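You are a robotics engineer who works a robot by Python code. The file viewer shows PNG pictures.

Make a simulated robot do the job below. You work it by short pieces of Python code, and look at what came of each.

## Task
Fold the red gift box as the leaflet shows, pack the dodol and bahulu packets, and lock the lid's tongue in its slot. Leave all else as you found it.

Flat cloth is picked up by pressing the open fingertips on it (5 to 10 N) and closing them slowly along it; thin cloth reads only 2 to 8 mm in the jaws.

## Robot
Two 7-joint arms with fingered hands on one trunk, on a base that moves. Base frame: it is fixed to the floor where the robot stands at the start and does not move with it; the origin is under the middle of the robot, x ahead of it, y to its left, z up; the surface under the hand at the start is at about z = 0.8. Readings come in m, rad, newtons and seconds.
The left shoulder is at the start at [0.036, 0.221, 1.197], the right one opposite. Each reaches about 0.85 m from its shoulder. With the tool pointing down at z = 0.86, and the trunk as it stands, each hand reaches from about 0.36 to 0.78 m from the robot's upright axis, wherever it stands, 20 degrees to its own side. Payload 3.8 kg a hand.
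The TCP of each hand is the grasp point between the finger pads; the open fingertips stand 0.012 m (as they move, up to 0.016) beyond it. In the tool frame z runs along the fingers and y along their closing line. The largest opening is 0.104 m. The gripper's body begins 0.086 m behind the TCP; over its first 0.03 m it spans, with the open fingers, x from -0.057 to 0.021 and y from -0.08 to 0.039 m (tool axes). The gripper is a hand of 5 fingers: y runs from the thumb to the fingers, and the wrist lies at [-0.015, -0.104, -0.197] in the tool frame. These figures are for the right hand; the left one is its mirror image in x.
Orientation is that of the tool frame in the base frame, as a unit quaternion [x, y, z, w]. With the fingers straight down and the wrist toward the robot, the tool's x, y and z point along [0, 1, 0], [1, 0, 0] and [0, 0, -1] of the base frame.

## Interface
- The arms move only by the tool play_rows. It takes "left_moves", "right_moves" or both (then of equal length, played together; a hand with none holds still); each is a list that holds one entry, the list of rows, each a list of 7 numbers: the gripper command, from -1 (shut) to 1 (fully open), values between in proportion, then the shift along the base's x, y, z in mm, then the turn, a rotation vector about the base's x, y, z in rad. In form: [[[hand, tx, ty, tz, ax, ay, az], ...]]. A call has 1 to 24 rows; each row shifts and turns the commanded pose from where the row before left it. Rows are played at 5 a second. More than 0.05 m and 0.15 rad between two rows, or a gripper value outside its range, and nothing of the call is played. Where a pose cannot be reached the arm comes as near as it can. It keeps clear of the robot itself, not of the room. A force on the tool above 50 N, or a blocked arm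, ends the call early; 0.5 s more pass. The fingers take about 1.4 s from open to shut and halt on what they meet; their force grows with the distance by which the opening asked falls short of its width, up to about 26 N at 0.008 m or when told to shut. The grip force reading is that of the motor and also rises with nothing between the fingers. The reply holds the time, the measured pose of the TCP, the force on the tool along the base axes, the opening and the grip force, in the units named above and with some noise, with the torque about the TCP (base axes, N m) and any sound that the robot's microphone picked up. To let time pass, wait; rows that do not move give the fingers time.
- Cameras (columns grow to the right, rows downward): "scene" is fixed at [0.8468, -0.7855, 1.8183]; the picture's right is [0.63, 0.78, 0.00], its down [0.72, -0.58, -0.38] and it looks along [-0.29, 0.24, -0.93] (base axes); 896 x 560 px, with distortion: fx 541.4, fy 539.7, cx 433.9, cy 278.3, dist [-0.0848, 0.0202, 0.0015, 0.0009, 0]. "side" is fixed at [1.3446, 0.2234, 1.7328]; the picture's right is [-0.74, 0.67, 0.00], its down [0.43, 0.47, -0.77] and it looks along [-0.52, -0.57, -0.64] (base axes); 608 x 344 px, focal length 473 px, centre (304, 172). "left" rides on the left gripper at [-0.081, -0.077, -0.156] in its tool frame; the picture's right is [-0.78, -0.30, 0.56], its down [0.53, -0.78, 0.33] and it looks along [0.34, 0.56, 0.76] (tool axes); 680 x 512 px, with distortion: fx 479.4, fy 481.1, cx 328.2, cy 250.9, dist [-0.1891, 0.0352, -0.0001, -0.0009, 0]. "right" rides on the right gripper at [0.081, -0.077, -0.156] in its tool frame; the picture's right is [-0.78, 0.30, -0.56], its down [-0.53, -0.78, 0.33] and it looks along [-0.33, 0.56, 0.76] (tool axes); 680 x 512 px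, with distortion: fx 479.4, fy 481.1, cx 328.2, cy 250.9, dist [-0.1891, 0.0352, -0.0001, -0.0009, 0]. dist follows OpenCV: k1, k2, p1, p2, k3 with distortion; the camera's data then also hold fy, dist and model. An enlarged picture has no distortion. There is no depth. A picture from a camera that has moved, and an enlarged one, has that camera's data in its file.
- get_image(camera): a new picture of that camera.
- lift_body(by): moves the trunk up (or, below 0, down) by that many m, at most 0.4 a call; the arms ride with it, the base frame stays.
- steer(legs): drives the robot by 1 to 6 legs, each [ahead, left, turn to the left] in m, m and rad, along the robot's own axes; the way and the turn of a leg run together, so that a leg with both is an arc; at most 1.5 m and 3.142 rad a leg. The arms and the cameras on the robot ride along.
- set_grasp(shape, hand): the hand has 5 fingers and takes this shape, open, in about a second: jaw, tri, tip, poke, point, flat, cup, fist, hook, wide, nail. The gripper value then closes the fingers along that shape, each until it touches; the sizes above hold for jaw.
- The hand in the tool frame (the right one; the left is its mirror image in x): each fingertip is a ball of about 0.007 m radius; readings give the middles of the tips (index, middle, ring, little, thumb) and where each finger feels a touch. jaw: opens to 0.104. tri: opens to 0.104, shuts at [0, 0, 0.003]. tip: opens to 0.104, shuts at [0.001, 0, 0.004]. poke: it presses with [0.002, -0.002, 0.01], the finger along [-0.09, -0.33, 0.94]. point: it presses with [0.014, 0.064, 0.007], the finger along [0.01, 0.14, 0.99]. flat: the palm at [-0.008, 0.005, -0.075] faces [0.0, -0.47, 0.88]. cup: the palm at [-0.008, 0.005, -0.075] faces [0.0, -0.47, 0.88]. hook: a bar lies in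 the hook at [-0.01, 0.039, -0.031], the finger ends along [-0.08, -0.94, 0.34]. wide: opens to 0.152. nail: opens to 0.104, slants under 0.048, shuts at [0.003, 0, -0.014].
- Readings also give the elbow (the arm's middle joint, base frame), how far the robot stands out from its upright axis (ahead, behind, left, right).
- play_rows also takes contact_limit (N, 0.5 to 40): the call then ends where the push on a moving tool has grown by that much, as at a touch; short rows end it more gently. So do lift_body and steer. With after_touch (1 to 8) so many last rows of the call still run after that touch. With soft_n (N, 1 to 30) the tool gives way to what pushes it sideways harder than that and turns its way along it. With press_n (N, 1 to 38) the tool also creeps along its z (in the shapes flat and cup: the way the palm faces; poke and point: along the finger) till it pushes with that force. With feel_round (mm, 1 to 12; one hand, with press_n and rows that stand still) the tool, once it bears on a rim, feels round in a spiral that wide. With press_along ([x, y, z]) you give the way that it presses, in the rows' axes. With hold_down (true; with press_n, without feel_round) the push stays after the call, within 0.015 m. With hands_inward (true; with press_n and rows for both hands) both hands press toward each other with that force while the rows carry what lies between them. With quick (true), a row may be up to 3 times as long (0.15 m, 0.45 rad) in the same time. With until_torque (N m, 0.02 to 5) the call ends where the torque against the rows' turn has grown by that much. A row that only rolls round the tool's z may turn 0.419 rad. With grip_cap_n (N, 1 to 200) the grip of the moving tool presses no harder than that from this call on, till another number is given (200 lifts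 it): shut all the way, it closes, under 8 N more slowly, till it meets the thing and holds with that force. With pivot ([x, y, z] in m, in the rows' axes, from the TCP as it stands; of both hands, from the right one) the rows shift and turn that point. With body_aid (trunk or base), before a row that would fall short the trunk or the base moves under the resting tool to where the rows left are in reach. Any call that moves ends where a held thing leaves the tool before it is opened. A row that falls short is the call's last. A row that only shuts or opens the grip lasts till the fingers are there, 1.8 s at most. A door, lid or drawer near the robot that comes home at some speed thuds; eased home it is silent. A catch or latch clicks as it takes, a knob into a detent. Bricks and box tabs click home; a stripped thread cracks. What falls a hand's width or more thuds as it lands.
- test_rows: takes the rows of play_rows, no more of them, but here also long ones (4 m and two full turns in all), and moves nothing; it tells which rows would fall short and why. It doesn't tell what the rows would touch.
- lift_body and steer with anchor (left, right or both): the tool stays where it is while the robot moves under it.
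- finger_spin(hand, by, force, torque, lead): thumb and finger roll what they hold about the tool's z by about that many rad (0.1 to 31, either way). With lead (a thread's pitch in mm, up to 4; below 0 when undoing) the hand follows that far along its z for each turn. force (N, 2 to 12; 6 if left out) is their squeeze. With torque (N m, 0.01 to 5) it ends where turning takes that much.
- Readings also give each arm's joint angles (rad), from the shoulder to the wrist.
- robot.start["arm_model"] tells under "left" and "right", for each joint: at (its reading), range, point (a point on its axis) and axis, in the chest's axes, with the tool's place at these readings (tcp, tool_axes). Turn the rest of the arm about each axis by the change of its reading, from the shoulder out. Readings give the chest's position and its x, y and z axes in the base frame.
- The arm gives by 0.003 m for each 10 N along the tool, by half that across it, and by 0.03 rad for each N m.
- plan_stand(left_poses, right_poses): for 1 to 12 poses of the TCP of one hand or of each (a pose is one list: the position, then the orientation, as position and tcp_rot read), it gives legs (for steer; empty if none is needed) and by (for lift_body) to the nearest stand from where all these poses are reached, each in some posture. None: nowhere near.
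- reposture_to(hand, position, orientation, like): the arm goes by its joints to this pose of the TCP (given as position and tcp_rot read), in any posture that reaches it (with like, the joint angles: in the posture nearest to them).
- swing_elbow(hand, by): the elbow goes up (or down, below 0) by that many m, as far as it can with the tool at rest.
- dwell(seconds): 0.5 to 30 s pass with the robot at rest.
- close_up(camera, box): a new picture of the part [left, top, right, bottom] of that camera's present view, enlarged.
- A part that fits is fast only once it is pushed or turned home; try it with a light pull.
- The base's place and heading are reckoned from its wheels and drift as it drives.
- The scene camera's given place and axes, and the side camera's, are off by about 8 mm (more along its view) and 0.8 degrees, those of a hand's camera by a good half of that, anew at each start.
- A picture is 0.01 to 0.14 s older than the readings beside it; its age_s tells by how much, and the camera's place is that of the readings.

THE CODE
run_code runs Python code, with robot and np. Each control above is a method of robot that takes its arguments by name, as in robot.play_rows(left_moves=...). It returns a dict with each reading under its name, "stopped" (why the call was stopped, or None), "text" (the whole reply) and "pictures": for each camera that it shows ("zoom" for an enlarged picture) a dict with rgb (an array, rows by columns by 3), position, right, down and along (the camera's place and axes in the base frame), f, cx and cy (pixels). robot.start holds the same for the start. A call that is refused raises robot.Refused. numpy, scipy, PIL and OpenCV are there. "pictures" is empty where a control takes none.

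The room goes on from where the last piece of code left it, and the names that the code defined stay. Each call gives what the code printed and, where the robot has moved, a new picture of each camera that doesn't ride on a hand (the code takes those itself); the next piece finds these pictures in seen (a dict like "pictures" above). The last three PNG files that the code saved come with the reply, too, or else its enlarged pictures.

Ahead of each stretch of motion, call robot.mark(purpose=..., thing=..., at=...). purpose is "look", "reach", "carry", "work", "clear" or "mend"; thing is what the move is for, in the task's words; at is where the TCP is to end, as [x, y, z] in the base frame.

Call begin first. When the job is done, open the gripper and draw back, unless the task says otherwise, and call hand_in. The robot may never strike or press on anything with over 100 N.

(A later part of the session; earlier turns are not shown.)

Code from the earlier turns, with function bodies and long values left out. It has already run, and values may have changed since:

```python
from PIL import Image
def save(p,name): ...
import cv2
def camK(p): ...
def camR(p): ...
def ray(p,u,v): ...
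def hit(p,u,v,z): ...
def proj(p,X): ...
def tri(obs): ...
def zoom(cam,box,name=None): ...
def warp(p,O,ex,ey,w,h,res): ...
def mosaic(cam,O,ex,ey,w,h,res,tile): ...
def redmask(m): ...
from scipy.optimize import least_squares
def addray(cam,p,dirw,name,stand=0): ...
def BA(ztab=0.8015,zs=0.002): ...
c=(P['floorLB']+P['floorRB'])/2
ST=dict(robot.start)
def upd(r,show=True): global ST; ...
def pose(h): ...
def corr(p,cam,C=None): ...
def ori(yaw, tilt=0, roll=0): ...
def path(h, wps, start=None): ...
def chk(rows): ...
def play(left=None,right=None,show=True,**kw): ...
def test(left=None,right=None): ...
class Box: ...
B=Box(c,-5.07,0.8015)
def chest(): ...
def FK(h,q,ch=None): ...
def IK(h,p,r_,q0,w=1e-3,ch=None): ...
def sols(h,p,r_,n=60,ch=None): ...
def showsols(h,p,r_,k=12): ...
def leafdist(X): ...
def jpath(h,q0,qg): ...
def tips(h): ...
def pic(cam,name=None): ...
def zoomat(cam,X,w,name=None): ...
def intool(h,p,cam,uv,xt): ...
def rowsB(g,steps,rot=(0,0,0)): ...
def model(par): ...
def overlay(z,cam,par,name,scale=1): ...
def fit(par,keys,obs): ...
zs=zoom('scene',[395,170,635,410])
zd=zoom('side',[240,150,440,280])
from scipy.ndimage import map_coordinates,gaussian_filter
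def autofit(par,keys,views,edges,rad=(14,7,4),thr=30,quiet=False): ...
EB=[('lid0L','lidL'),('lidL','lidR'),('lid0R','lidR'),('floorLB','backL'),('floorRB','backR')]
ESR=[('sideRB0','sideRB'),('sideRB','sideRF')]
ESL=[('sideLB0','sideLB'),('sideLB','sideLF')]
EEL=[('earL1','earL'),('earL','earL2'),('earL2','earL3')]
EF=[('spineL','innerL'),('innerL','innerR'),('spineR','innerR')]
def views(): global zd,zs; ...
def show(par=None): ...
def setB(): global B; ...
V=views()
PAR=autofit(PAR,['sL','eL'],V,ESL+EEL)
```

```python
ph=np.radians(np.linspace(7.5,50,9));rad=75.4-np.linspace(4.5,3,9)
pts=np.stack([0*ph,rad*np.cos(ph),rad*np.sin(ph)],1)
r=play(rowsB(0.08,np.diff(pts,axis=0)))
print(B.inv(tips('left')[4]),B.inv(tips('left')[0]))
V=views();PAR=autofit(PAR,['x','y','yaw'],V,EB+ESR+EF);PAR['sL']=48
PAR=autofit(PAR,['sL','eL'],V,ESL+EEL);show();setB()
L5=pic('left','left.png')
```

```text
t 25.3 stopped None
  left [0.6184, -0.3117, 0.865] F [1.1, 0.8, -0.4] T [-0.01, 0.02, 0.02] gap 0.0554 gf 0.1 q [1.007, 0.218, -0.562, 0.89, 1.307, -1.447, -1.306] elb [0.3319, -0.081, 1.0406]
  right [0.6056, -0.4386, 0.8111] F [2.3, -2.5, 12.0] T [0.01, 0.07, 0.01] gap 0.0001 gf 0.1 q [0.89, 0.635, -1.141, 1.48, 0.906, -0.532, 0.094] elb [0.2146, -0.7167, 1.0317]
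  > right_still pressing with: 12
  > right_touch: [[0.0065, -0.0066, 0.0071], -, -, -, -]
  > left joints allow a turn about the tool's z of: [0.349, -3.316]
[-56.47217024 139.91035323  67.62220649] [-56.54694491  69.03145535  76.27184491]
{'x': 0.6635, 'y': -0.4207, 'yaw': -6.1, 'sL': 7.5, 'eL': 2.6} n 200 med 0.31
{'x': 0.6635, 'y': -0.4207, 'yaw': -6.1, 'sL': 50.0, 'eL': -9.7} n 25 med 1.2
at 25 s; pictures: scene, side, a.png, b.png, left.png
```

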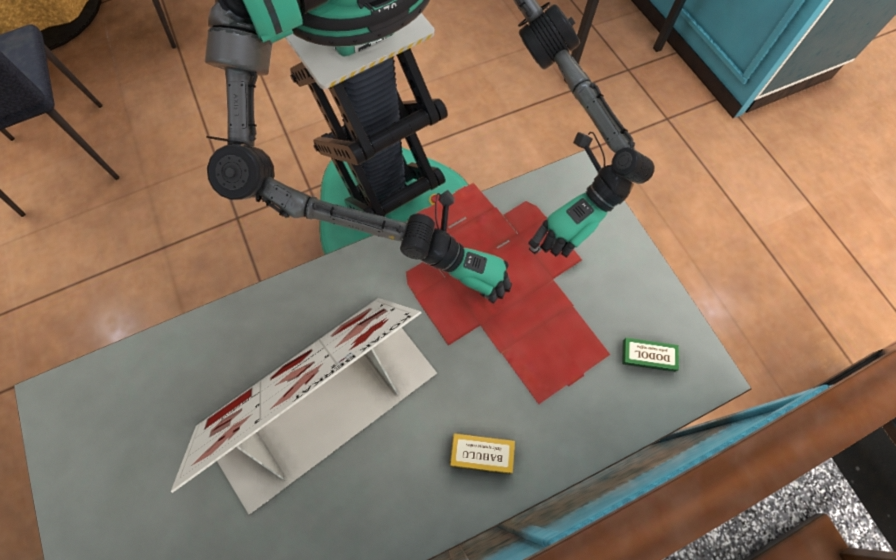

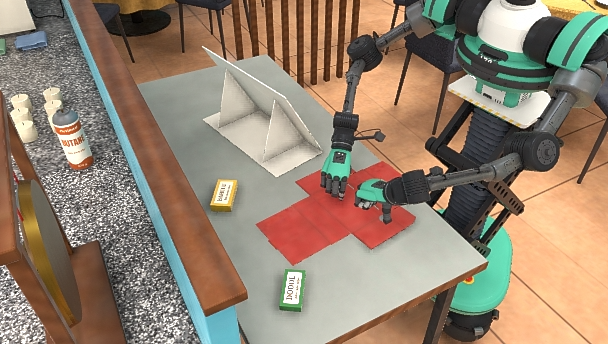

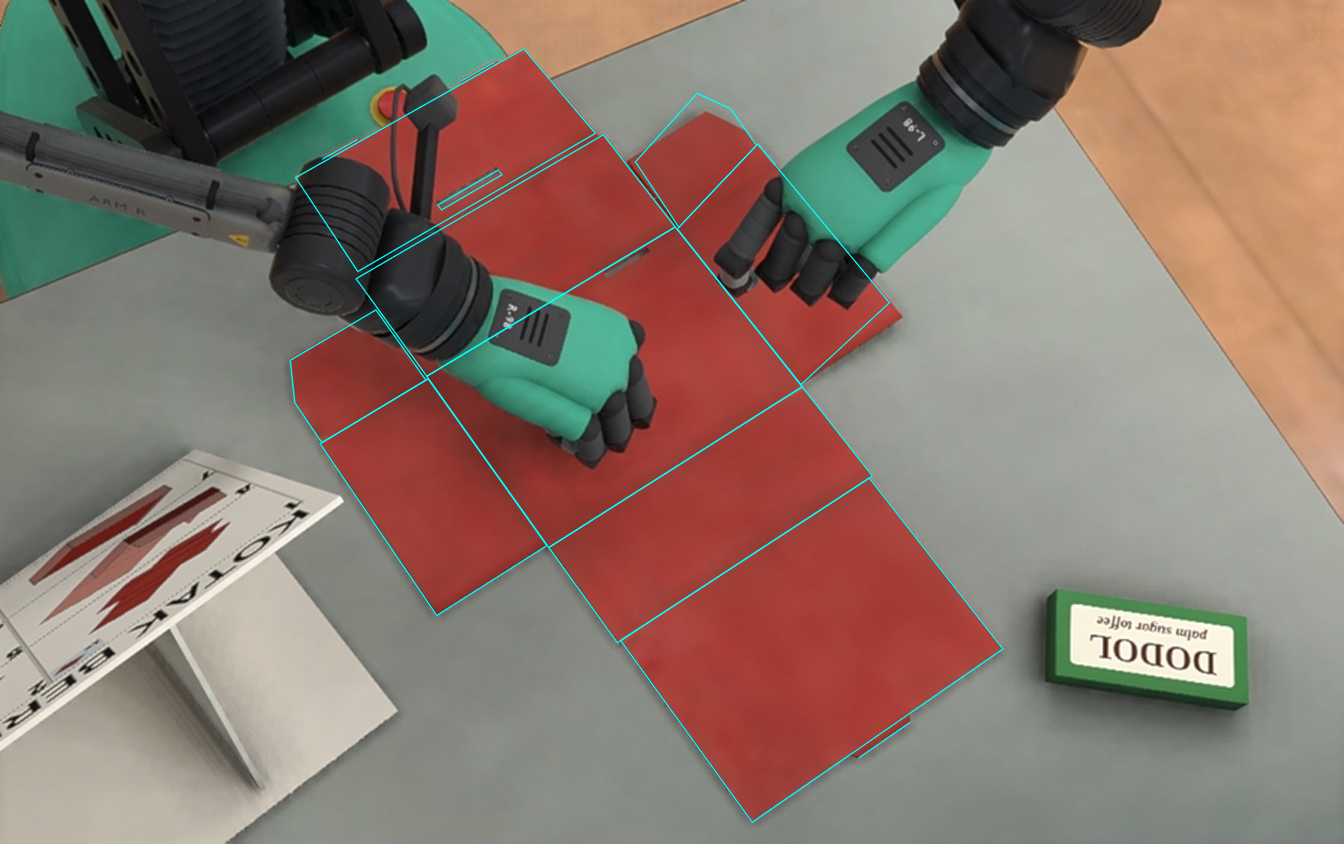

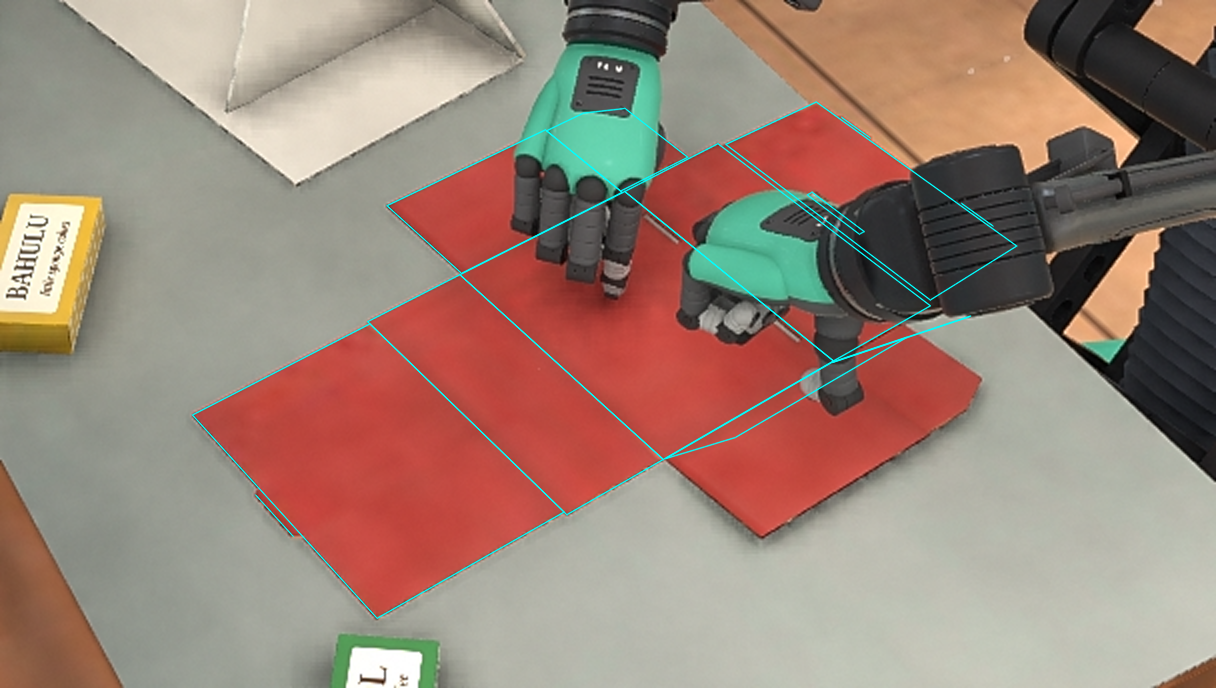

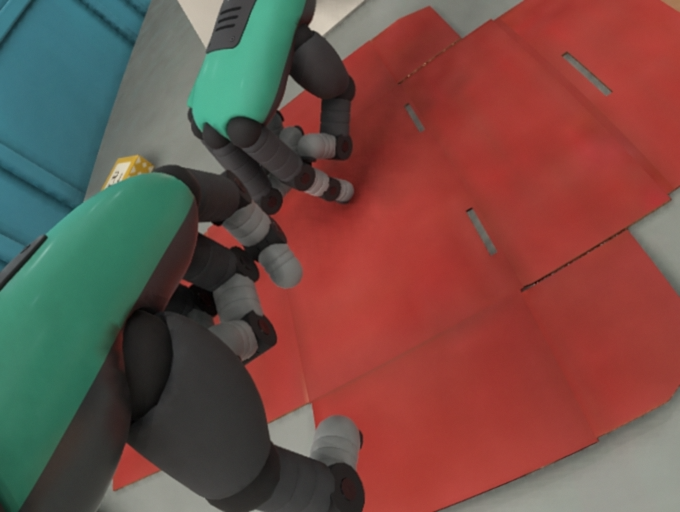

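```python
PAR['sL']=5;PAR['eL']=0
PAR=autofit(PAR,['sL','eL'],V,ESL+EEL)
N,_=model(PAR)
z1=zoomat('side',N['sideLF'],70);overlay(z1,'side',PAR,'a.png',2)
z2=zoomat('side',N['sideLB'],60,'b.png')
overlay(L5,'left',PAR,'c.png',1.5)
```

```text
{'x': 0.6635, 'y': -0.4207, 'yaw': -6.1, 'sL': 3.5, 'eL': 1.8} n 111 med 0.31
at 25 s; pictures: a.png, b.png, c.png
```

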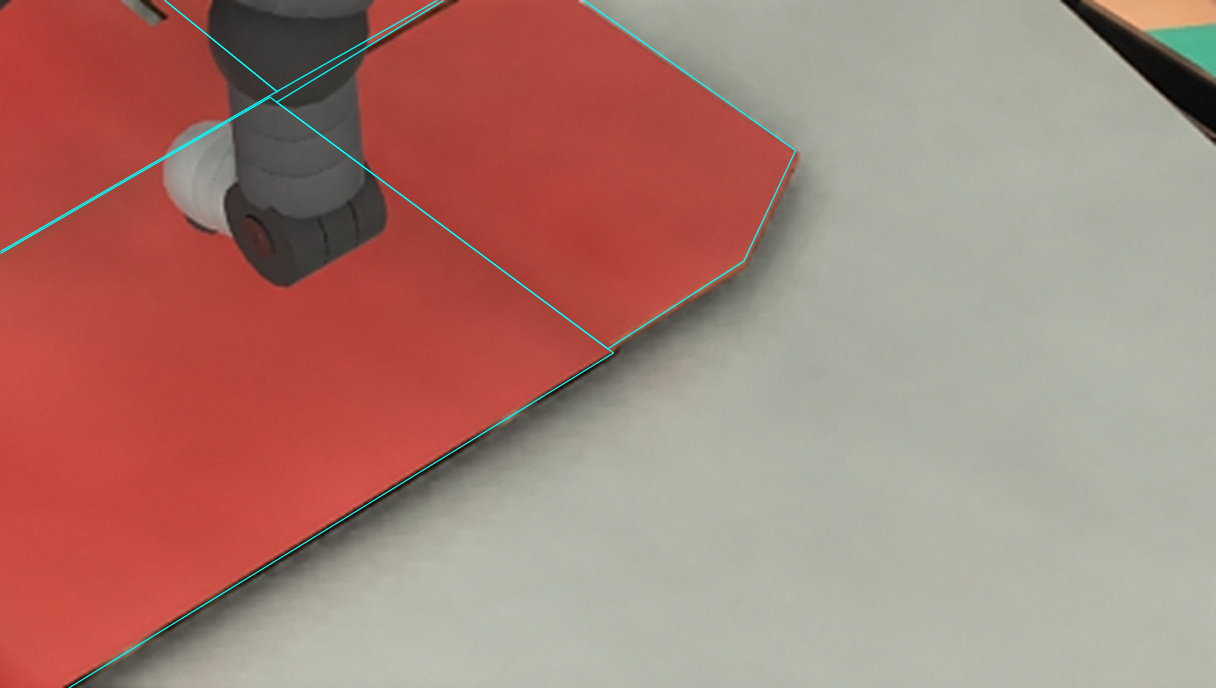

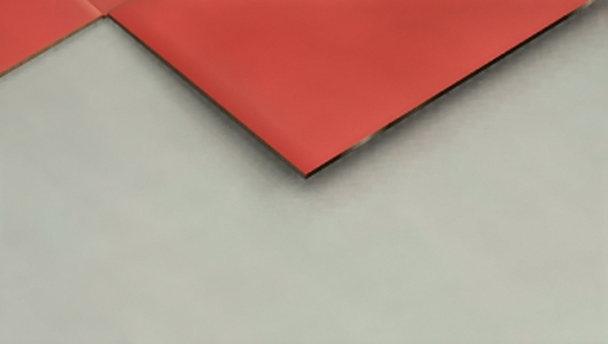

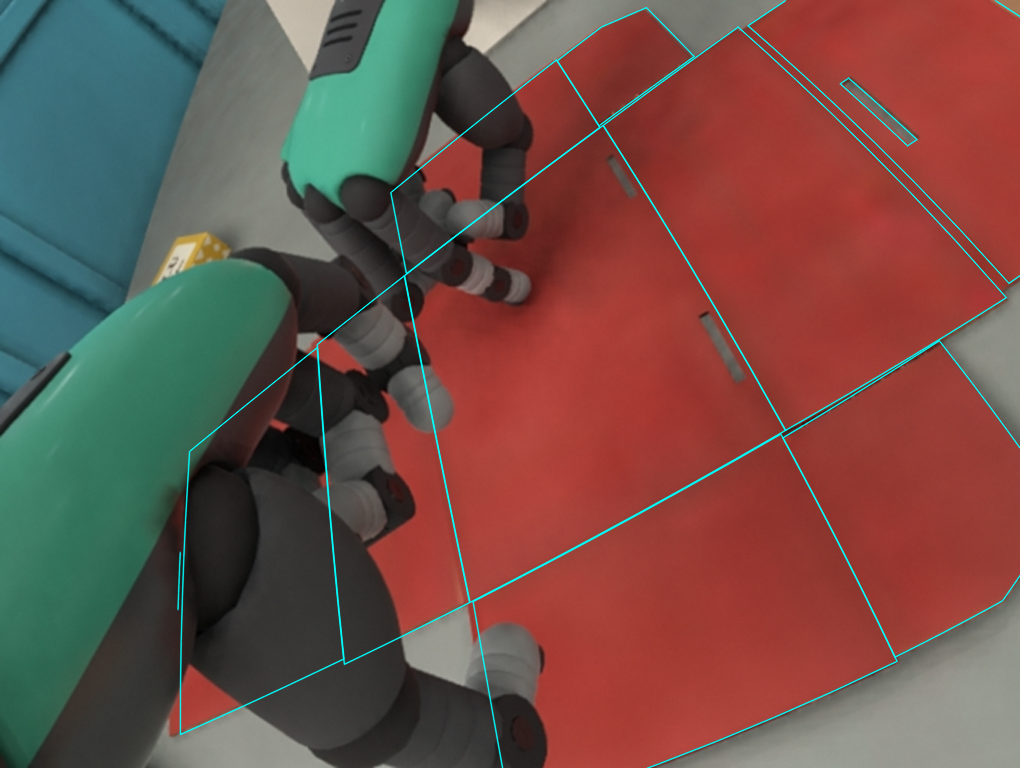

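```python
Rs=ori(B.yaw-90,7); th=np.array([0,-0.0355,-0.0094])
def at_tip(X,Ro,t): return np.array(X)-Ro.apply(t)
robot.mark(purpose='mend',thing='left side flap of the red gift box',at=at_tip(B(-68,172,7),Rs,th).tolist())
ll=path('left',[(at_tip(B(-66,175,35),Rs,th),Rs,0.08,3),(at_tip(B(-68,180,7.5),Rs,th),Rs,0.08,4)])
r=play(ll,show=False);print(B.inv(tips('left')[4]),ST['left_contact_force'])
r=play(rowsB(0.08,[(0,-2.5,0)]*5),contact_limit=2.5)
print(B.inv(tips('left')[4]),B.inv(tips('left')[0]))
zt_=zoomat('left',tips('left')[4]+np.array([0,0.0,0.003]),200,'a.png')
zb_=zoomat('side',tips('left')[4],60,'b.png')
```

```text
[-68.26091394 180.6559534    5.69389435] [0.3, -0.1, 1.5]
t 28.2 stopped stopped in row 3 (left hand): the force on the tool changed by as much as was asked; the commanded pose now lies on the row's line, as far along as the tool got
  left [0.6104, -0.271, 0.8043] F [-0.9, -0.6, 2.6] T [0.04, -0.04, 0.0] gap 0.0556 gf 0.0 q [0.946, 0.246, -0.543, 0.789, 1.319, -1.419, -1.48] elb [0.324, -0.0726, 1.0239]
  right [0.6051, -0.4395, 0.8104] F [0.4, -2.5, 11.4] T [0.04, 0.09, 0.02] gap 0.0001 gf 0.1 q [0.89, 0.635, -1.141, 1.482, 0.906, -0.532, 0.094] elb [0.2146, -0.7167, 1.0317]
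  > left_touch: [-, -, -, -, [0.0032, -0.0313, 0.0014]]
  > right_still pressing with: 12
  > right_touch: [[0.008, -0.0065, 0.0068], -, -, -, -]
  > left joints allow a turn about the tool's z of: [0.175, -3.491]
  > stopped in row 3 (left hand): the force on the tool changed by as much as was asked; the commanded pose now lies on the row's line, as far along as the tool got
[-69.03555187 178.77342999   7.47177749] [-69.02776098 109.52917055  15.43999394]
at 28 s; pictures: scene, side, a.png, b.png
```

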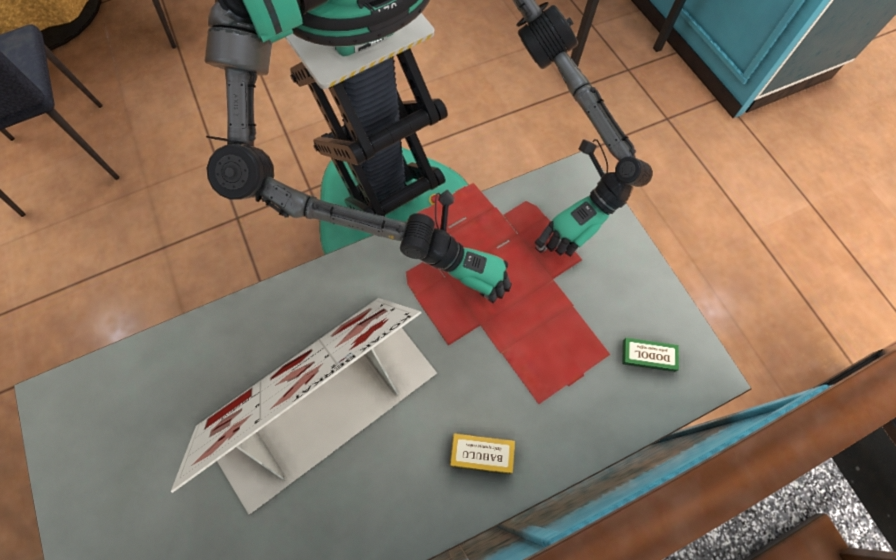

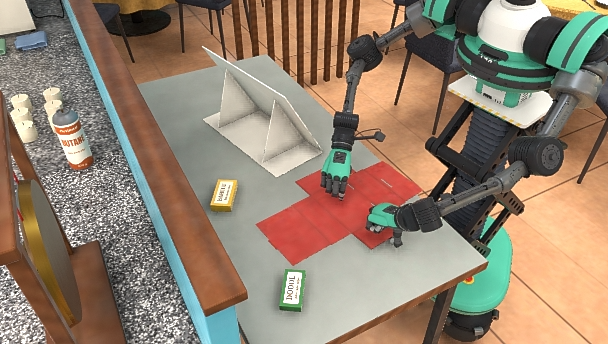

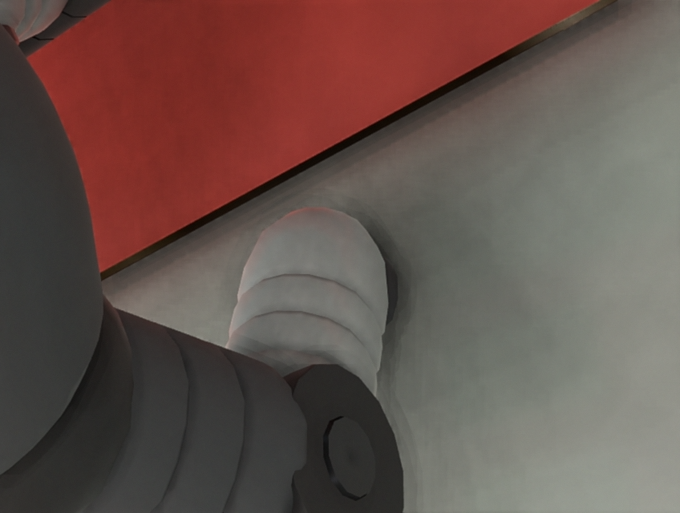

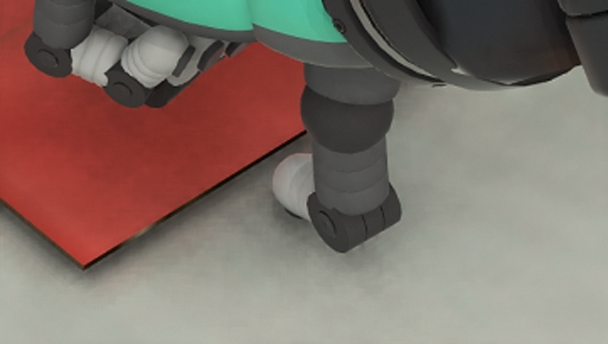

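```python
eu,ev=B.ax()
r=play(rowsB(0.08,[(0,-3,1.2),(0,-3,0),(0,0,0),(0,0,0),(0,0,0),(0,0,0)]),press_n=3,press_along=(-ev).tolist())
print(B.inv(tips('left')[4]),B.inv(tips('left')[0]),ST['left_fingertips'][4])
zt_=zoomat('left',tips('left')[4]+np.array([0,0.0,0.003]),200,'a.png')
zb_=zoomat('side',tips('left')[4],60,'b.png')
```

```text
t 29.8 stopped None
  left [0.6103, -0.2803, 0.8041] F [0.5, 2.3, 1.3] T [0.01, -0.01, -0.01] gap 0.0557 gf 0.1 q [0.944, 0.234, -0.548, 0.799, 1.311, -1.41, -1.463] elb [0.3214, -0.0754, 1.0247]
  right [0.6053, -0.4393, 0.8104] F [1.4, -2.7, 11.5] T [0.04, 0.1, 0.0] gap 0.0001 gf 0.1 q [0.89, 0.635, -1.141, 1.482, 0.906, -0.532, 0.094] elb [0.2146, -0.7167, 1.0317]
  > left_mean force: [0.27, 1.05, 2.01]
  > left_touch: [-, -, -, -, [0.0009, -0.0311, -0.0052]]
  > right_mean force: [1.22, -2.53, 12.09]
  > right_still pressing with: 12
  > right_touch: [[0.007, -0.0073, 0.0077], -, -, -, -]
  > left joints allow a turn about the tool's z of: [0.175, -3.316]
[-67.65477456 170.67950334   7.73455383] [-68.14620748 100.27050632  15.23999394] [0.0001, -0.0358, -0.0095]
at 30 s; pictures: scene, side, a.png, b.png
```

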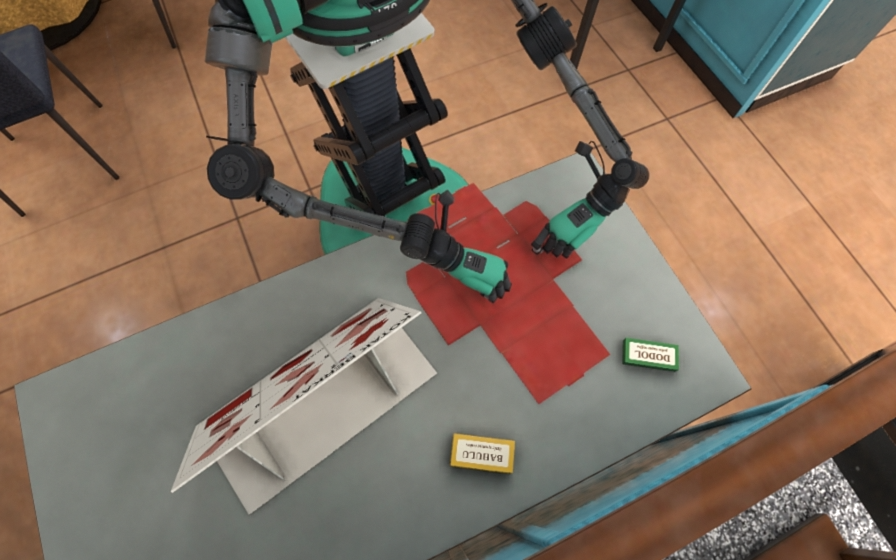

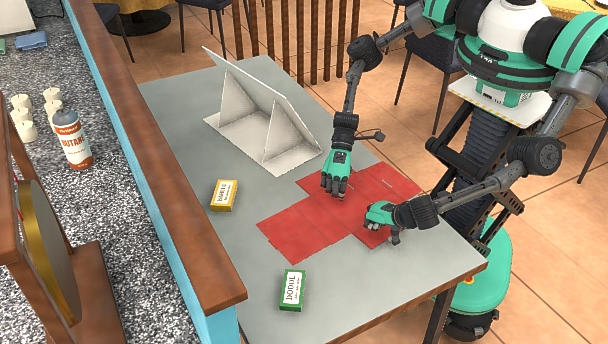

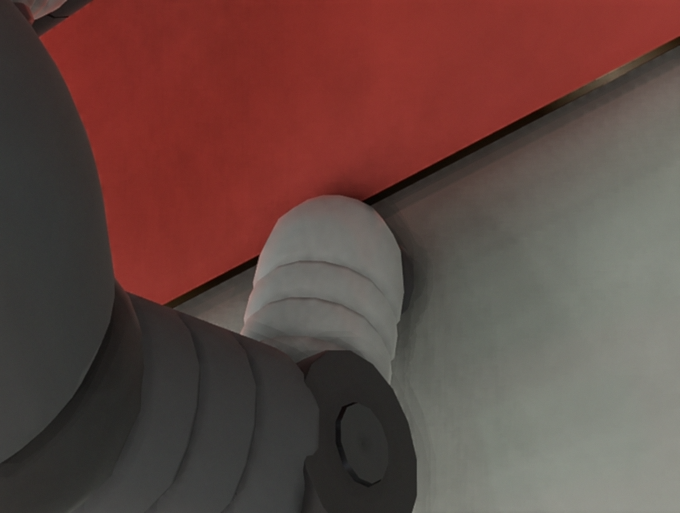

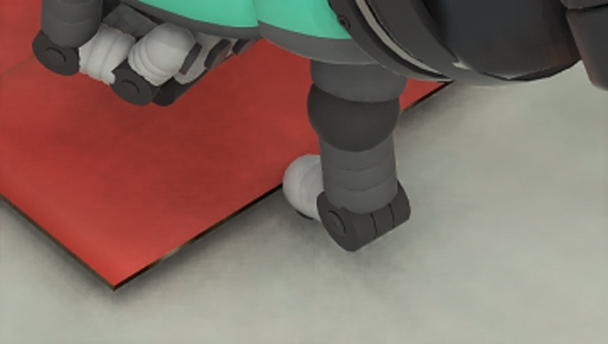

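```python
def rows_from(poses,grips,start):
    out=[];p0,r0=start
    for (p,r_),g in zip(poses,grips):
        out.append([float(g)]+[float(a) for a in (p-p0)*1000]+[float(a) for a in (r_*r0.inv()).as_rotvec()]);p0,r0=p,r_
    return out
cp=np.array([0,-0.0305,-0.0055])
phs=[3.5,5.5,8.5,12.5,17,22,27,33,39,45,51,57,63,69]
tl=[7,8.5,11.5,15,19,23,27,30,32,32,32,32,32,32]
ps=[]
for a,t in zip(phs,tl):
    Ro=ori(B.yaw-90,t);ps.append((at_tip(B(-68,91.5+75.4*np.cos(np.radians(a)),75.4*np.sin(np.radians(a))),Ro,cp),Ro))
ll=rows_from(ps[1:],[0.08]*len(phs),ps[0]);print(chk(ll))
t_=robot.test_rows(left_moves=[ll])['text'];print(t_)
robot.mark(purpose='work',thing='left side flap of the red gift box',at=ps[-1][0].tolist())
d=-ev*np.cos(np.radians(20))-np.array([0,0,np.sin(np.radians(20))])
if 'short' not in t_:
    r=play(ll,press_n=3,press_along=d.tolist())
    print(B.inv(tips('left')[4]),B.inv(tips('left')[0]))
    V=views();PAR=autofit(PAR,['x','y','yaw'],V,EB+ESR+EF);PAR['sL']=69;PAR['eL']=0
    PAR=autofit(PAR,['sL','eL'],V,ESL+EEL);show();setB()
    L5=pic('left','left.png')
```

```text
(13, np.float64(9.1), np.float64(0.07))
every row is in reach
left fingertips at the last pose, as now bent (base frame): [[0.602, -0.353, 0.909], [0.616, -0.3, 0.921], [0.633, -0.295, 0.927], [0.645, -0.292, 0.931], [0.608, -0.292, 0.872]]
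t 32.9 stopped None
  left [0.6027, -0.329, 0.8825] F [0.5, 0.7, -0.6] T [-0.01, -0.01, -0.02] gap 0.0556 gf 0.0 q [0.906, 0.185, -0.333, 0.817, 1.562, -1.489, -1.525] elb [0.3149, -0.0848, 1.0195]
  right [0.6053, -0.4393, 0.8106] F [1.4, -2.5, 12.0] T [0.01, 0.12, 0.01] gap 0.0001 gf 0.0 q [0.89, 0.635, -1.141, 1.482, 0.906, -0.534, 0.094] elb [0.2146, -0.7167, 1.0317]
  > left_touch: [-, -, -, -, [-0.0003, -0.0288, -0.0074]]
  > right_still pressing with: 12
  > right_touch: [[0.0068, -0.0068, 0.007], -, -, -, -]
  > left joints allow a turn about the tool's z of: [0.175, -3.84]
[-69.92717679 119.17957811  69.56227466] [-70.588235    59.41927685 106.58779822]
{'x': 0.6634, 'y': -0.4207, 'yaw': -6.1, 'sL': 3.5, 'eL': 1.8} n 212 med 0.29
{'x': 0.6634, 'y': -0.4207, 'yaw': -6.1, 'sL': 72.7, 'eL': 0.9} n 64 med 0.25
at 33 s; pictures: scene, side, a.png, b.png, left.png
```

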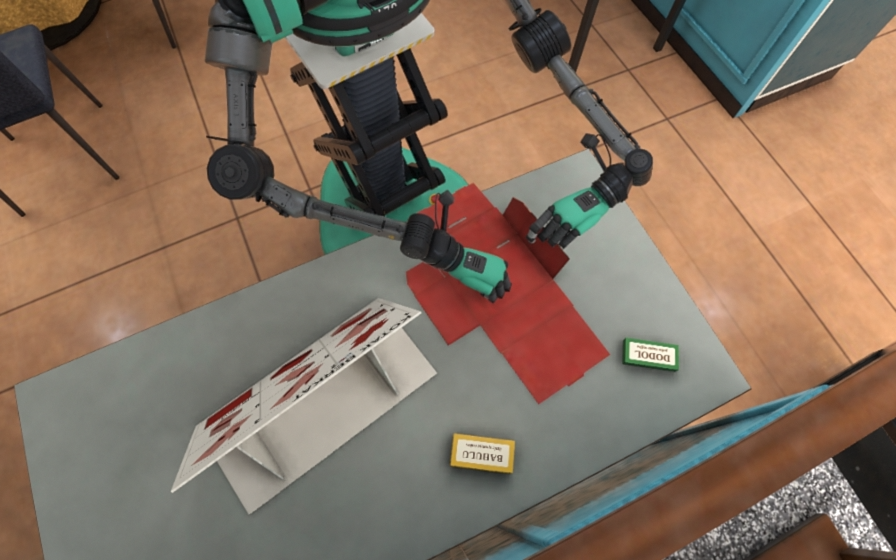

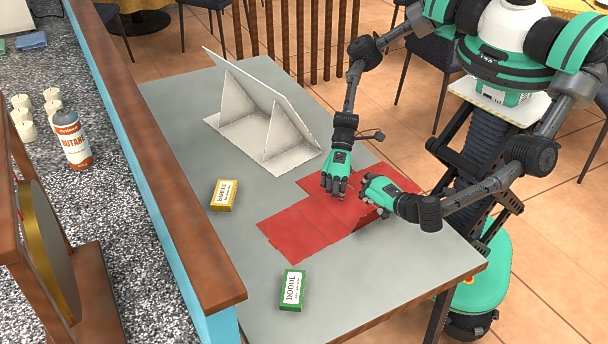

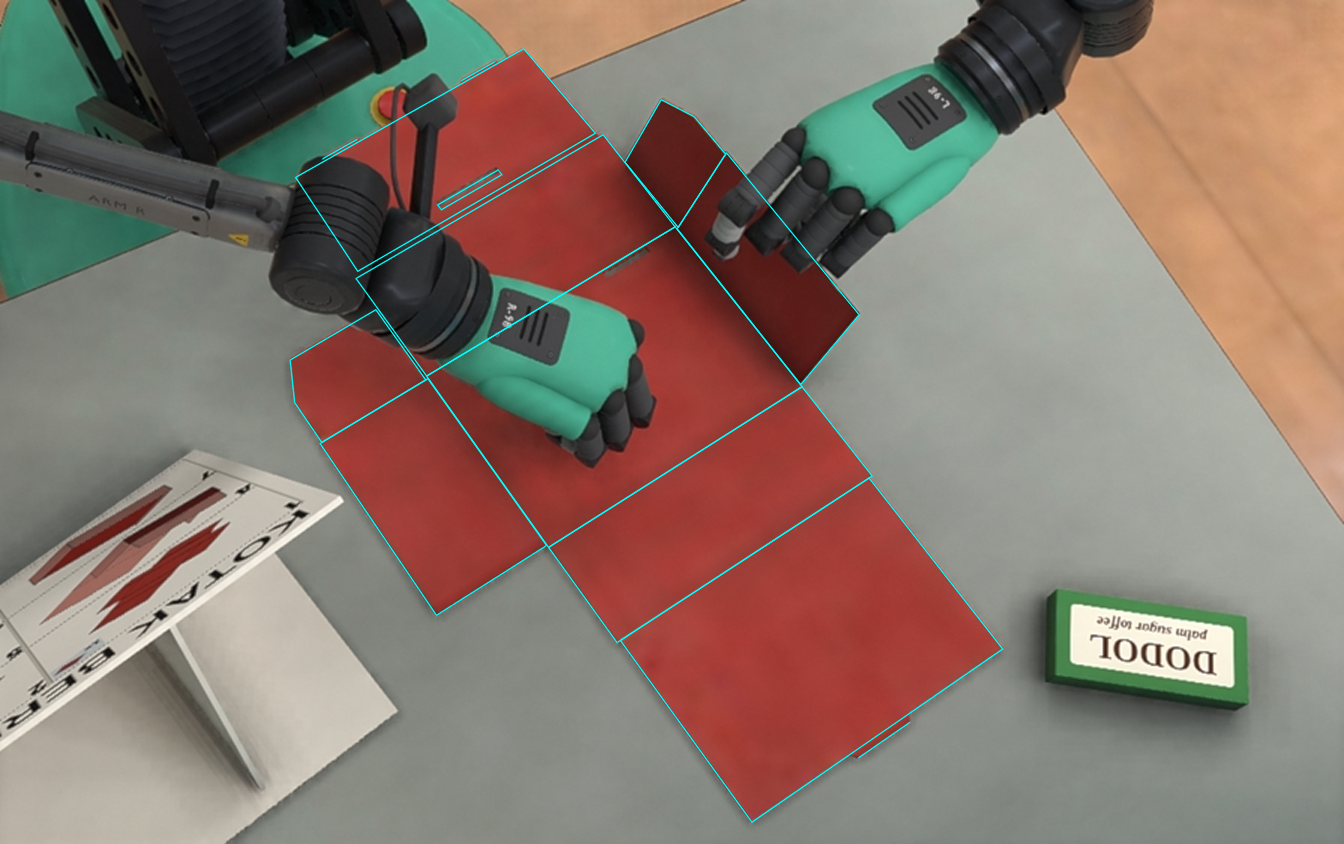

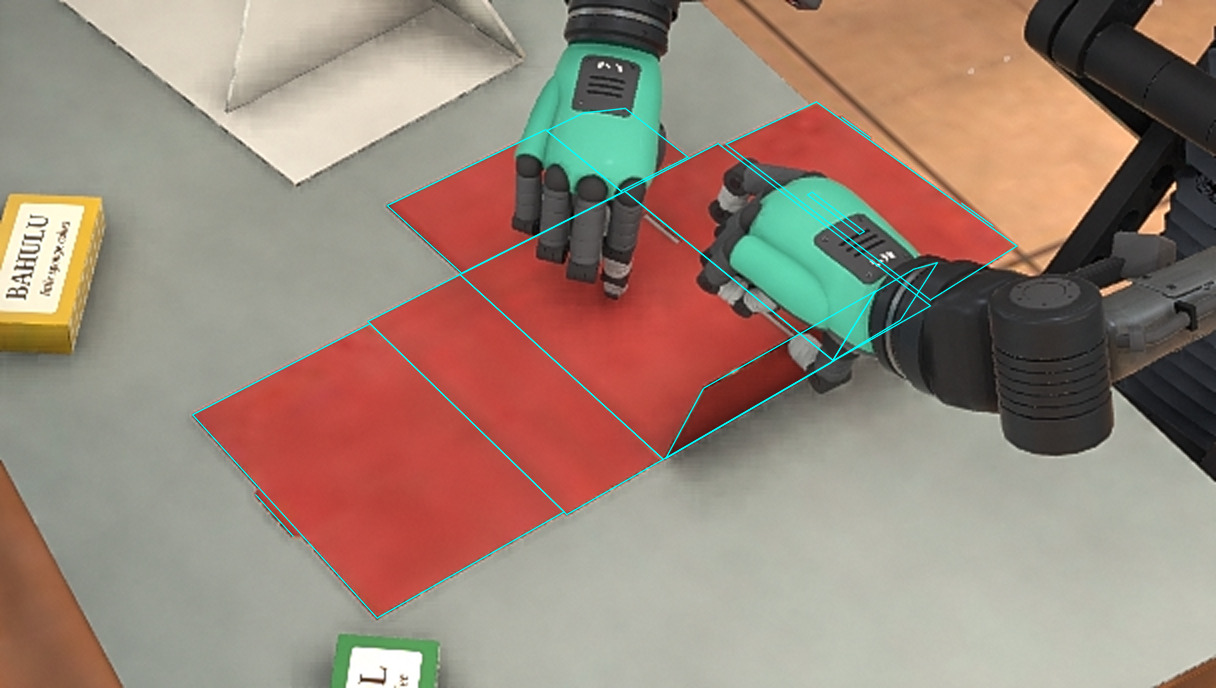

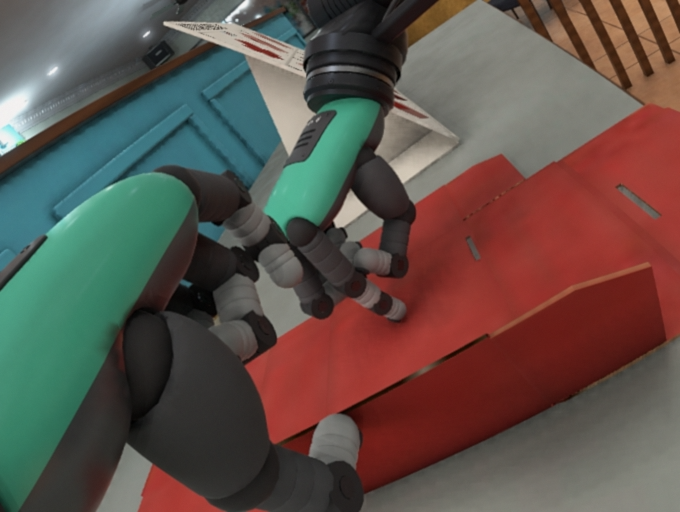

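```python
def thumb_t(g):  # left thumb centre in the tool frame, nail shape
    return np.array([np.interp(g,[-0.4,0.08],[-0.0018,0]),np.interp(g,[-0.4,0.08],[-0.0232,-0.0357]),np.interp(g,[-0.4,0.08],[-0.0153,-0.0095])])
Ro=ori(B.yaw-90,32)
seq=[(68.3,74.9,0.08),(74,71,-0.04),(80,68,-0.16),(86,66,-0.28),(92,64,-0.4),(98,63,-0.4),(104,63,-0.4),(109.5,63,-0.4),(109.5,63,-0.4),(100,63,-0.4),(88,64,-0.4),(75,66,-0.4),(65,70,-0.4)]
ps=[(at_tip(B(-70,91.5+r_*np.cos(np.radians(a)),r_*np.sin(np.radians(a))),Ro,thumb_t(g)),Ro) for a,r_,g in seq]
ll=rows_from(ps[1:],[s[2] for s in seq[1:]],ps[0]);print(chk(ll))
r=play(ll[:8]);print(B.inv(tips('left')[4]))
V=views();PAR['sL']=115;PAR=autofit(PAR,['sL','eL'],V,ESL+EEL);overlay(zs,'scene',PAR,'c.png',1.2)
r=play(ll[8:]);print(B.inv(tips('left')[4]))
V=views();PAR=autofit(PAR,['x','y','yaw'],V,EB+ESR+EF);PAR['sL']=90;PAR['eL']=0
PAR=autofit(PAR,['sL','eL'],V,ESL+EEL,rad=(25,10,4));show();setB()
```

```text
(12, np.float64(14.8), np.float64(0.0))
t 35.0 stopped None
  left [0.6008, -0.3711, 0.8615] F [0.1, 1.3, 0.0] T [0.0, 0.0, 0.02] gap 0.0311 gf 0.0 q [0.922, 0.101, -0.356, 0.724, 1.532, -1.419, -1.573] elb [0.3188, -0.1127, 1.0197]
  right [0.6052, -0.4393, 0.8105] F [0.7, -1.4, 13.0] T [0.01, 0.08, 0.02] gap 0.0001 gf 0.0 q [0.89, 0.635, -1.141, 1.482, 0.906, -0.532, 0.094] elb [0.2146, -0.7167, 1.0317]
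  > left_touch: [-, -, -, -, [0.002, -0.0138, -0.0111]]
  > right_still pressing with: 12
  > right_touch: [[0.0068, -0.0068, 0.007], -, -, -, -]
  > left joints allow a turn about the tool's z of: [0.175, -3.665]
[-70.1817697   70.8031532   62.68749864]
{'x': 0.6634, 'y': -0.4207, 'yaw': -6.1, 'sL': 112.8, 'eL': -0.4} n 58 med 0.16
t 36.2 stopped None
  left [0.6063, -0.3202, 0.8639] F [-0.5, 0.4, -0.3] T [-0.05, 0.0, -0.02] gap 0.0313 gf 0.1 q [0.918, 0.178, -0.318, 0.731, 1.555, -1.497, -1.597] elb [0.3219, -0.088, 1.0235]
  right [0.6053, -0.4393, 0.8103] F [0.5, -1.8, 11.4] T [0.0, 0.06, 0.0] gap 0.0001 gf 0.1 q [0.89, 0.635, -1.141, 1.482, 0.906, -0.532, 0.094] elb [0.2146, -0.7167, 1.0317]
  > right_still pressing with: 12
  > right_touch: [[0.0077, -0.0065, 0.0068], -, -, -, -]
  > left joints allow a turn about the tool's z of: [0.175, -3.84]
[-69.10426883 122.14346597  62.5949816 ]
{'x': 0.6634, 'y': -0.4207, 'yaw': -6.1, 'sL': 112.8, 'eL': -0.4} n 218 med 0.32
{'x': 0.6634, 'y': -0.4207, 'yaw': -6.1, 'sL': 69.6, 'eL': 0.9} n 60 med 0.38
at 36 s; pictures: scene, side, c.png, a.png, b.png
```

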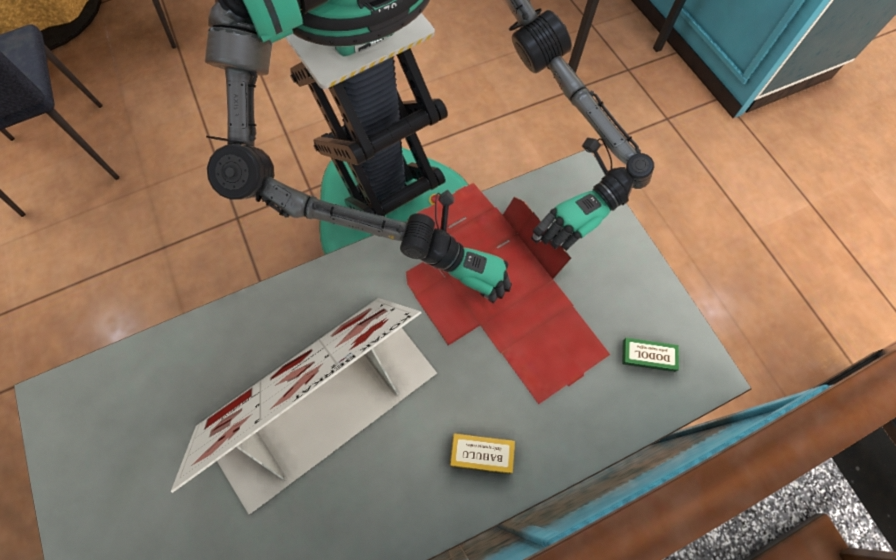

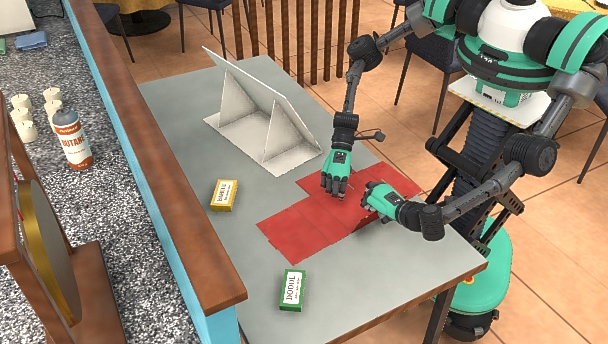

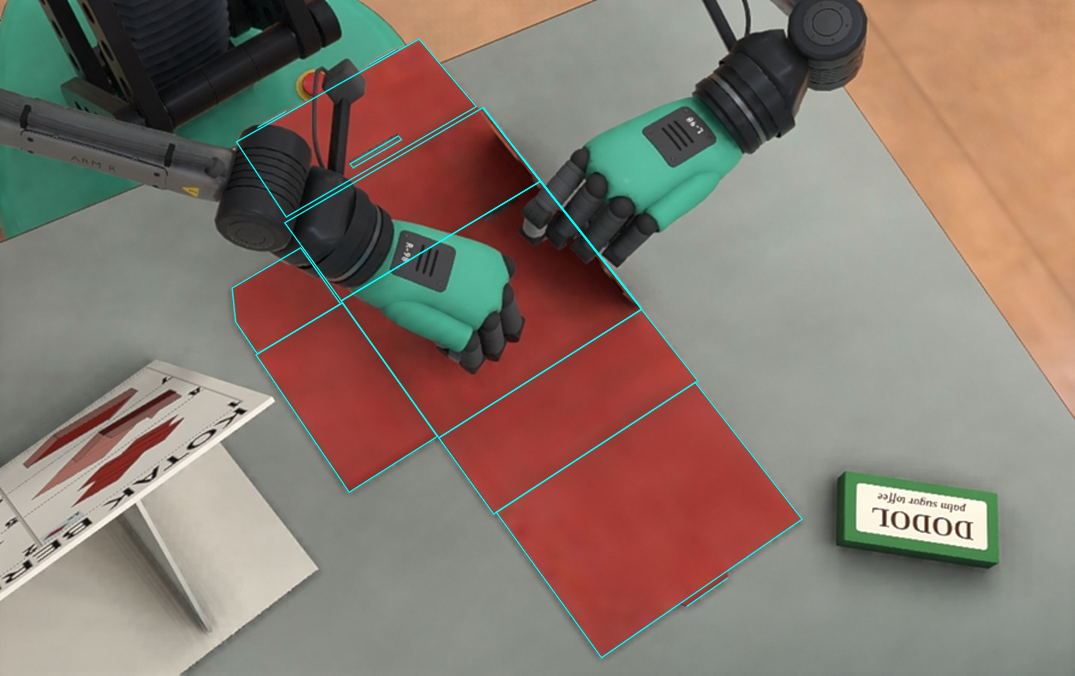

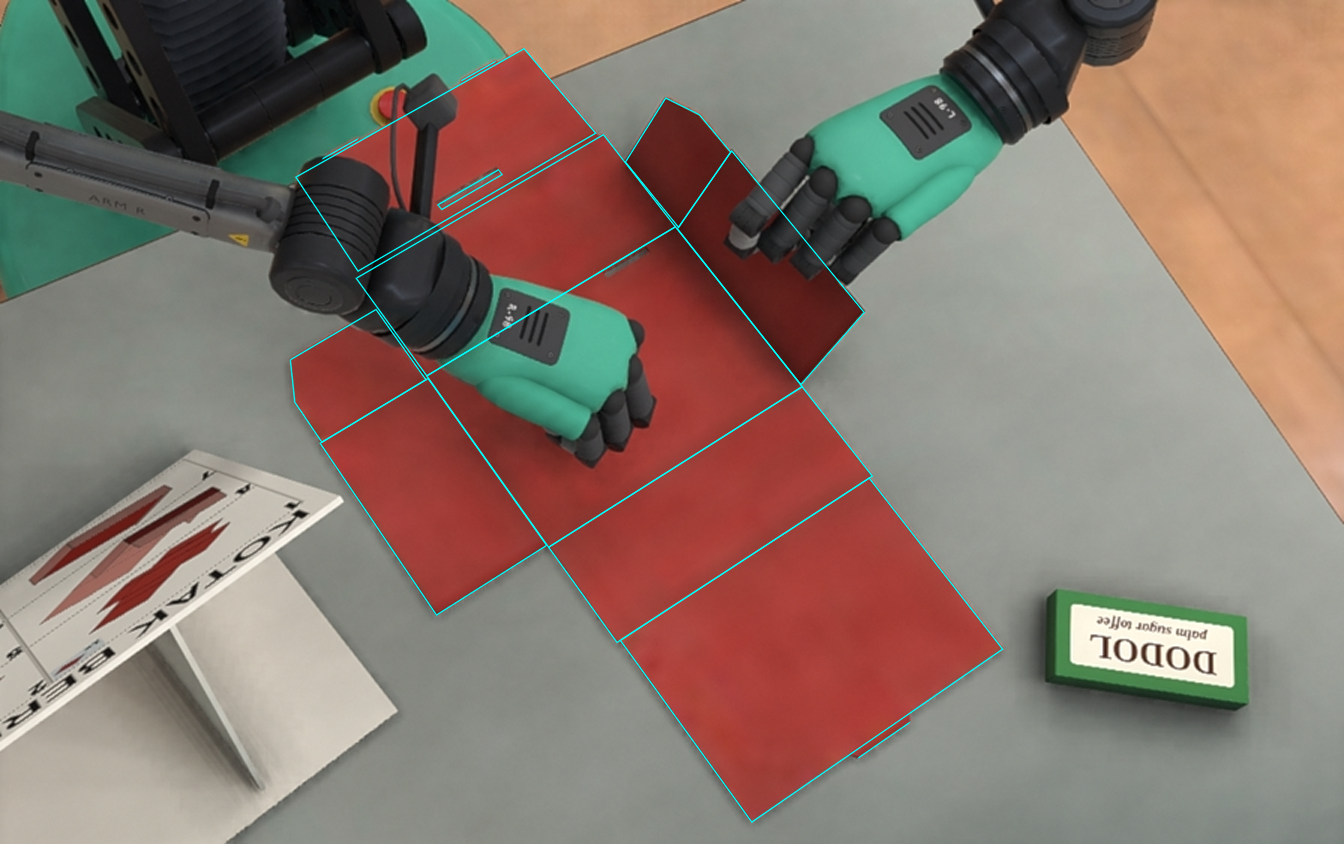

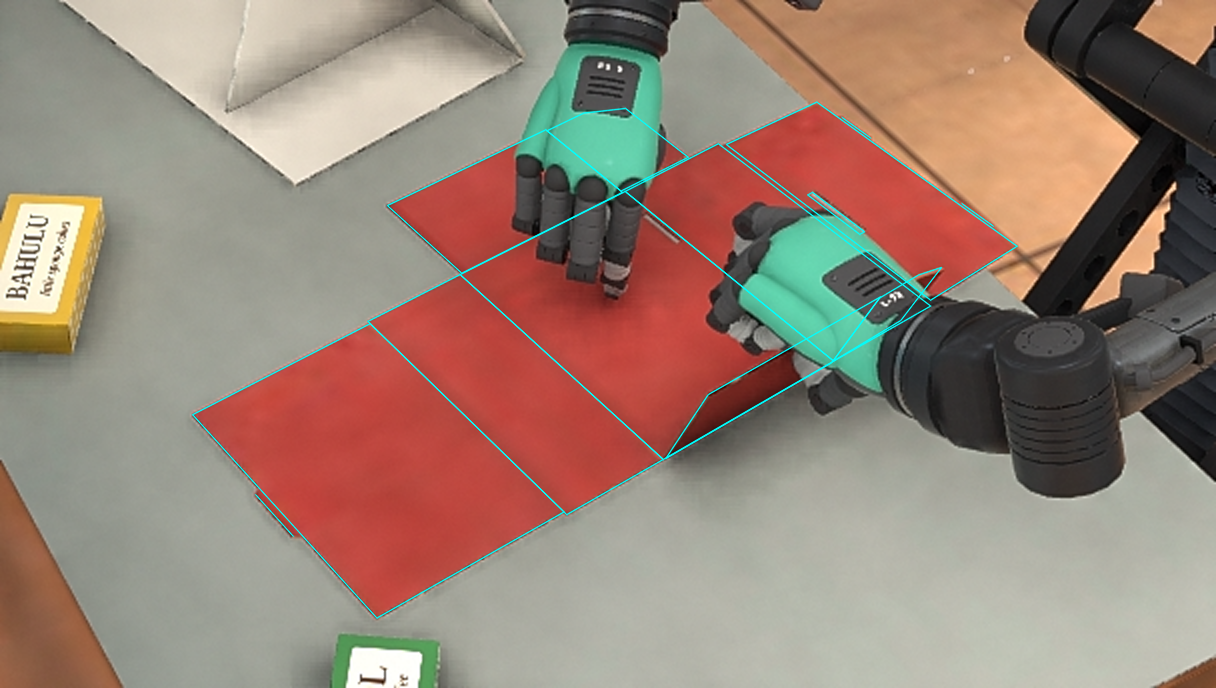

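```python
def thumb_t(g):
    return np.array([np.interp(g,[-0.4,0.08],[-0.0018,0]),np.interp(g,[-1,-0.4,0.08],[-0.008,-0.0232,-0.0357]),np.interp(g,[-0.4,0.08],[-0.0153,-0.0095])])
seq=[(64,70,-0.4,32,-69),(76,66,-0.45,34,-73),(88,62,-0.5,36,-76),(100,58,-0.55,38,-78),(111,56,-0.6,40,-78),(120,55,-0.6,42,-78),(127,55,-0.6,42,-78),(130.5,55,-0.6,42,-78),(130.5,55,-0.6,42,-78),
     (120,55,-0.6,41,-78),(104,57,-0.6,38,-78),(86,61,-0.6,35,-78),(66,68,-0.6,32,-78)]
ps=[(at_tip(B(u,91.5+r_*np.cos(np.radians(a)),r_*np.sin(np.radians(a))),ori(B.yaw-90,t),thumb_t(g)),ori(B.yaw-90,t)) for a,r_,g,t,u in seq]
ll=rows_from(ps[1:],[s[2] for s in seq[1:]],pose('left'));print(chk(ll));t_=robot.test_rows(left_moves=[ll])['text'];print(t_)
if 'short' not in t_:
    r=play(ll[:8]);print(B.inv(tips('left')[4]))
    V=views();PAR['sL']=135;PAR=autofit(PAR,['sL','eL'],V,ESL+EEL);overlay(zs,'scene',PAR,'c.png',1.2)
    r=play(ll[8:]);print(B.inv(tips('left')[4]))
    V=views();PAR=autofit(PAR,['x','y','yaw'],V,EB+ESR+EF);PAR['sL']=83;PAR['eL']=0
    PAR=autofit(PAR,['sL','eL'],V,ESL+EEL,rad=(25,10,4));show();setB()
```

```text
(12, np.float64(23.5), np.float64(0.052))
every row is in reach
left fingertips at the last pose, as now bent (base frame): [[0.595, -0.329, 0.886], [0.61, -0.29, 0.899], [0.627, -0.285, 0.904], [0.638, -0.282, 0.91], [0.599, -0.289, 0.861]]
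t 38.3 stopped None
  left [0.5923, -0.3814, 0.8451] F [-0.5, 1.1, 0.3] T [0.03, 0.03, -0.03] gap 0.0212 gf 0.1 q [0.934, 0.044, -0.258, 0.515, 1.627, -1.456, -1.784] elb [0.3215, -0.1225, 1.0234]
  right [0.6048, -0.4395, 0.8104] F [0.0, -1.5, 11.9] T [0.0, 0.07, 0.03] gap 0.0001 gf 0.0 q [0.89, 0.637, -1.141, 1.484, 0.908, -0.534, 0.094] elb [0.2146, -0.7167, 1.0317]
  > left_touch: [-, -, -, -, [-0.001, -0.0167, -0.0065]]
  > right_still pressing with: 12
  > right_touch: [[0.0077, -0.0059, 0.0073], -, -, -, -]
  > left joints allow a turn about the tool's z of: [0.0, -3.665]
[-77.63709032  55.67183233  41.2669744 ]
{'x': 0.6634, 'y': -0.4207, 'yaw': -6.1, 'sL': 138.6, 'eL': -6.0} n 14 med 1.5
t 39.8 stopped None
  left [0.5983, -0.3182, 0.8604] F [-1.3, 0.6, -0.4] T [-0.01, 0.01, -0.02] gap 0.0202 gf 0.1 q [0.864, 0.185, -0.293, 0.803, 1.543, -1.499, -1.58] elb [0.3101, -0.0822, 1.0107]
  right [0.6052, -0.4392, 0.8106] F [0.5, -2.0, 12.0] T [0.04, 0.12, 0.04] gap 0.0001 gf 0.0 q [0.89, 0.635, -1.141, 1.482, 0.906, -0.534, 0.096] elb [0.2146, -0.7167, 1.0317]
  > right_still pressing with: 12
  > right_touch: [[0.0065, -0.0073, 0.0074], -, -, -, -]
  > left joints allow a turn about the tool's z of: [0.349, -3.84]
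[-78.03178584 118.48138539  61.92696529]
{'x': 0.6634, 'y': -0.4207, 'yaw': -6.1, 'sL': 138.6, 'eL': -6.0} n 217 med 0.31
{'x': 0.6634, 'y': -0.4207, 'yaw': -6.1, 'sL': 72.2, 'eL': 1.0} n 61 med 0.41
at 40 s; pictures: scene, side, c.png, a.png, b.png
```

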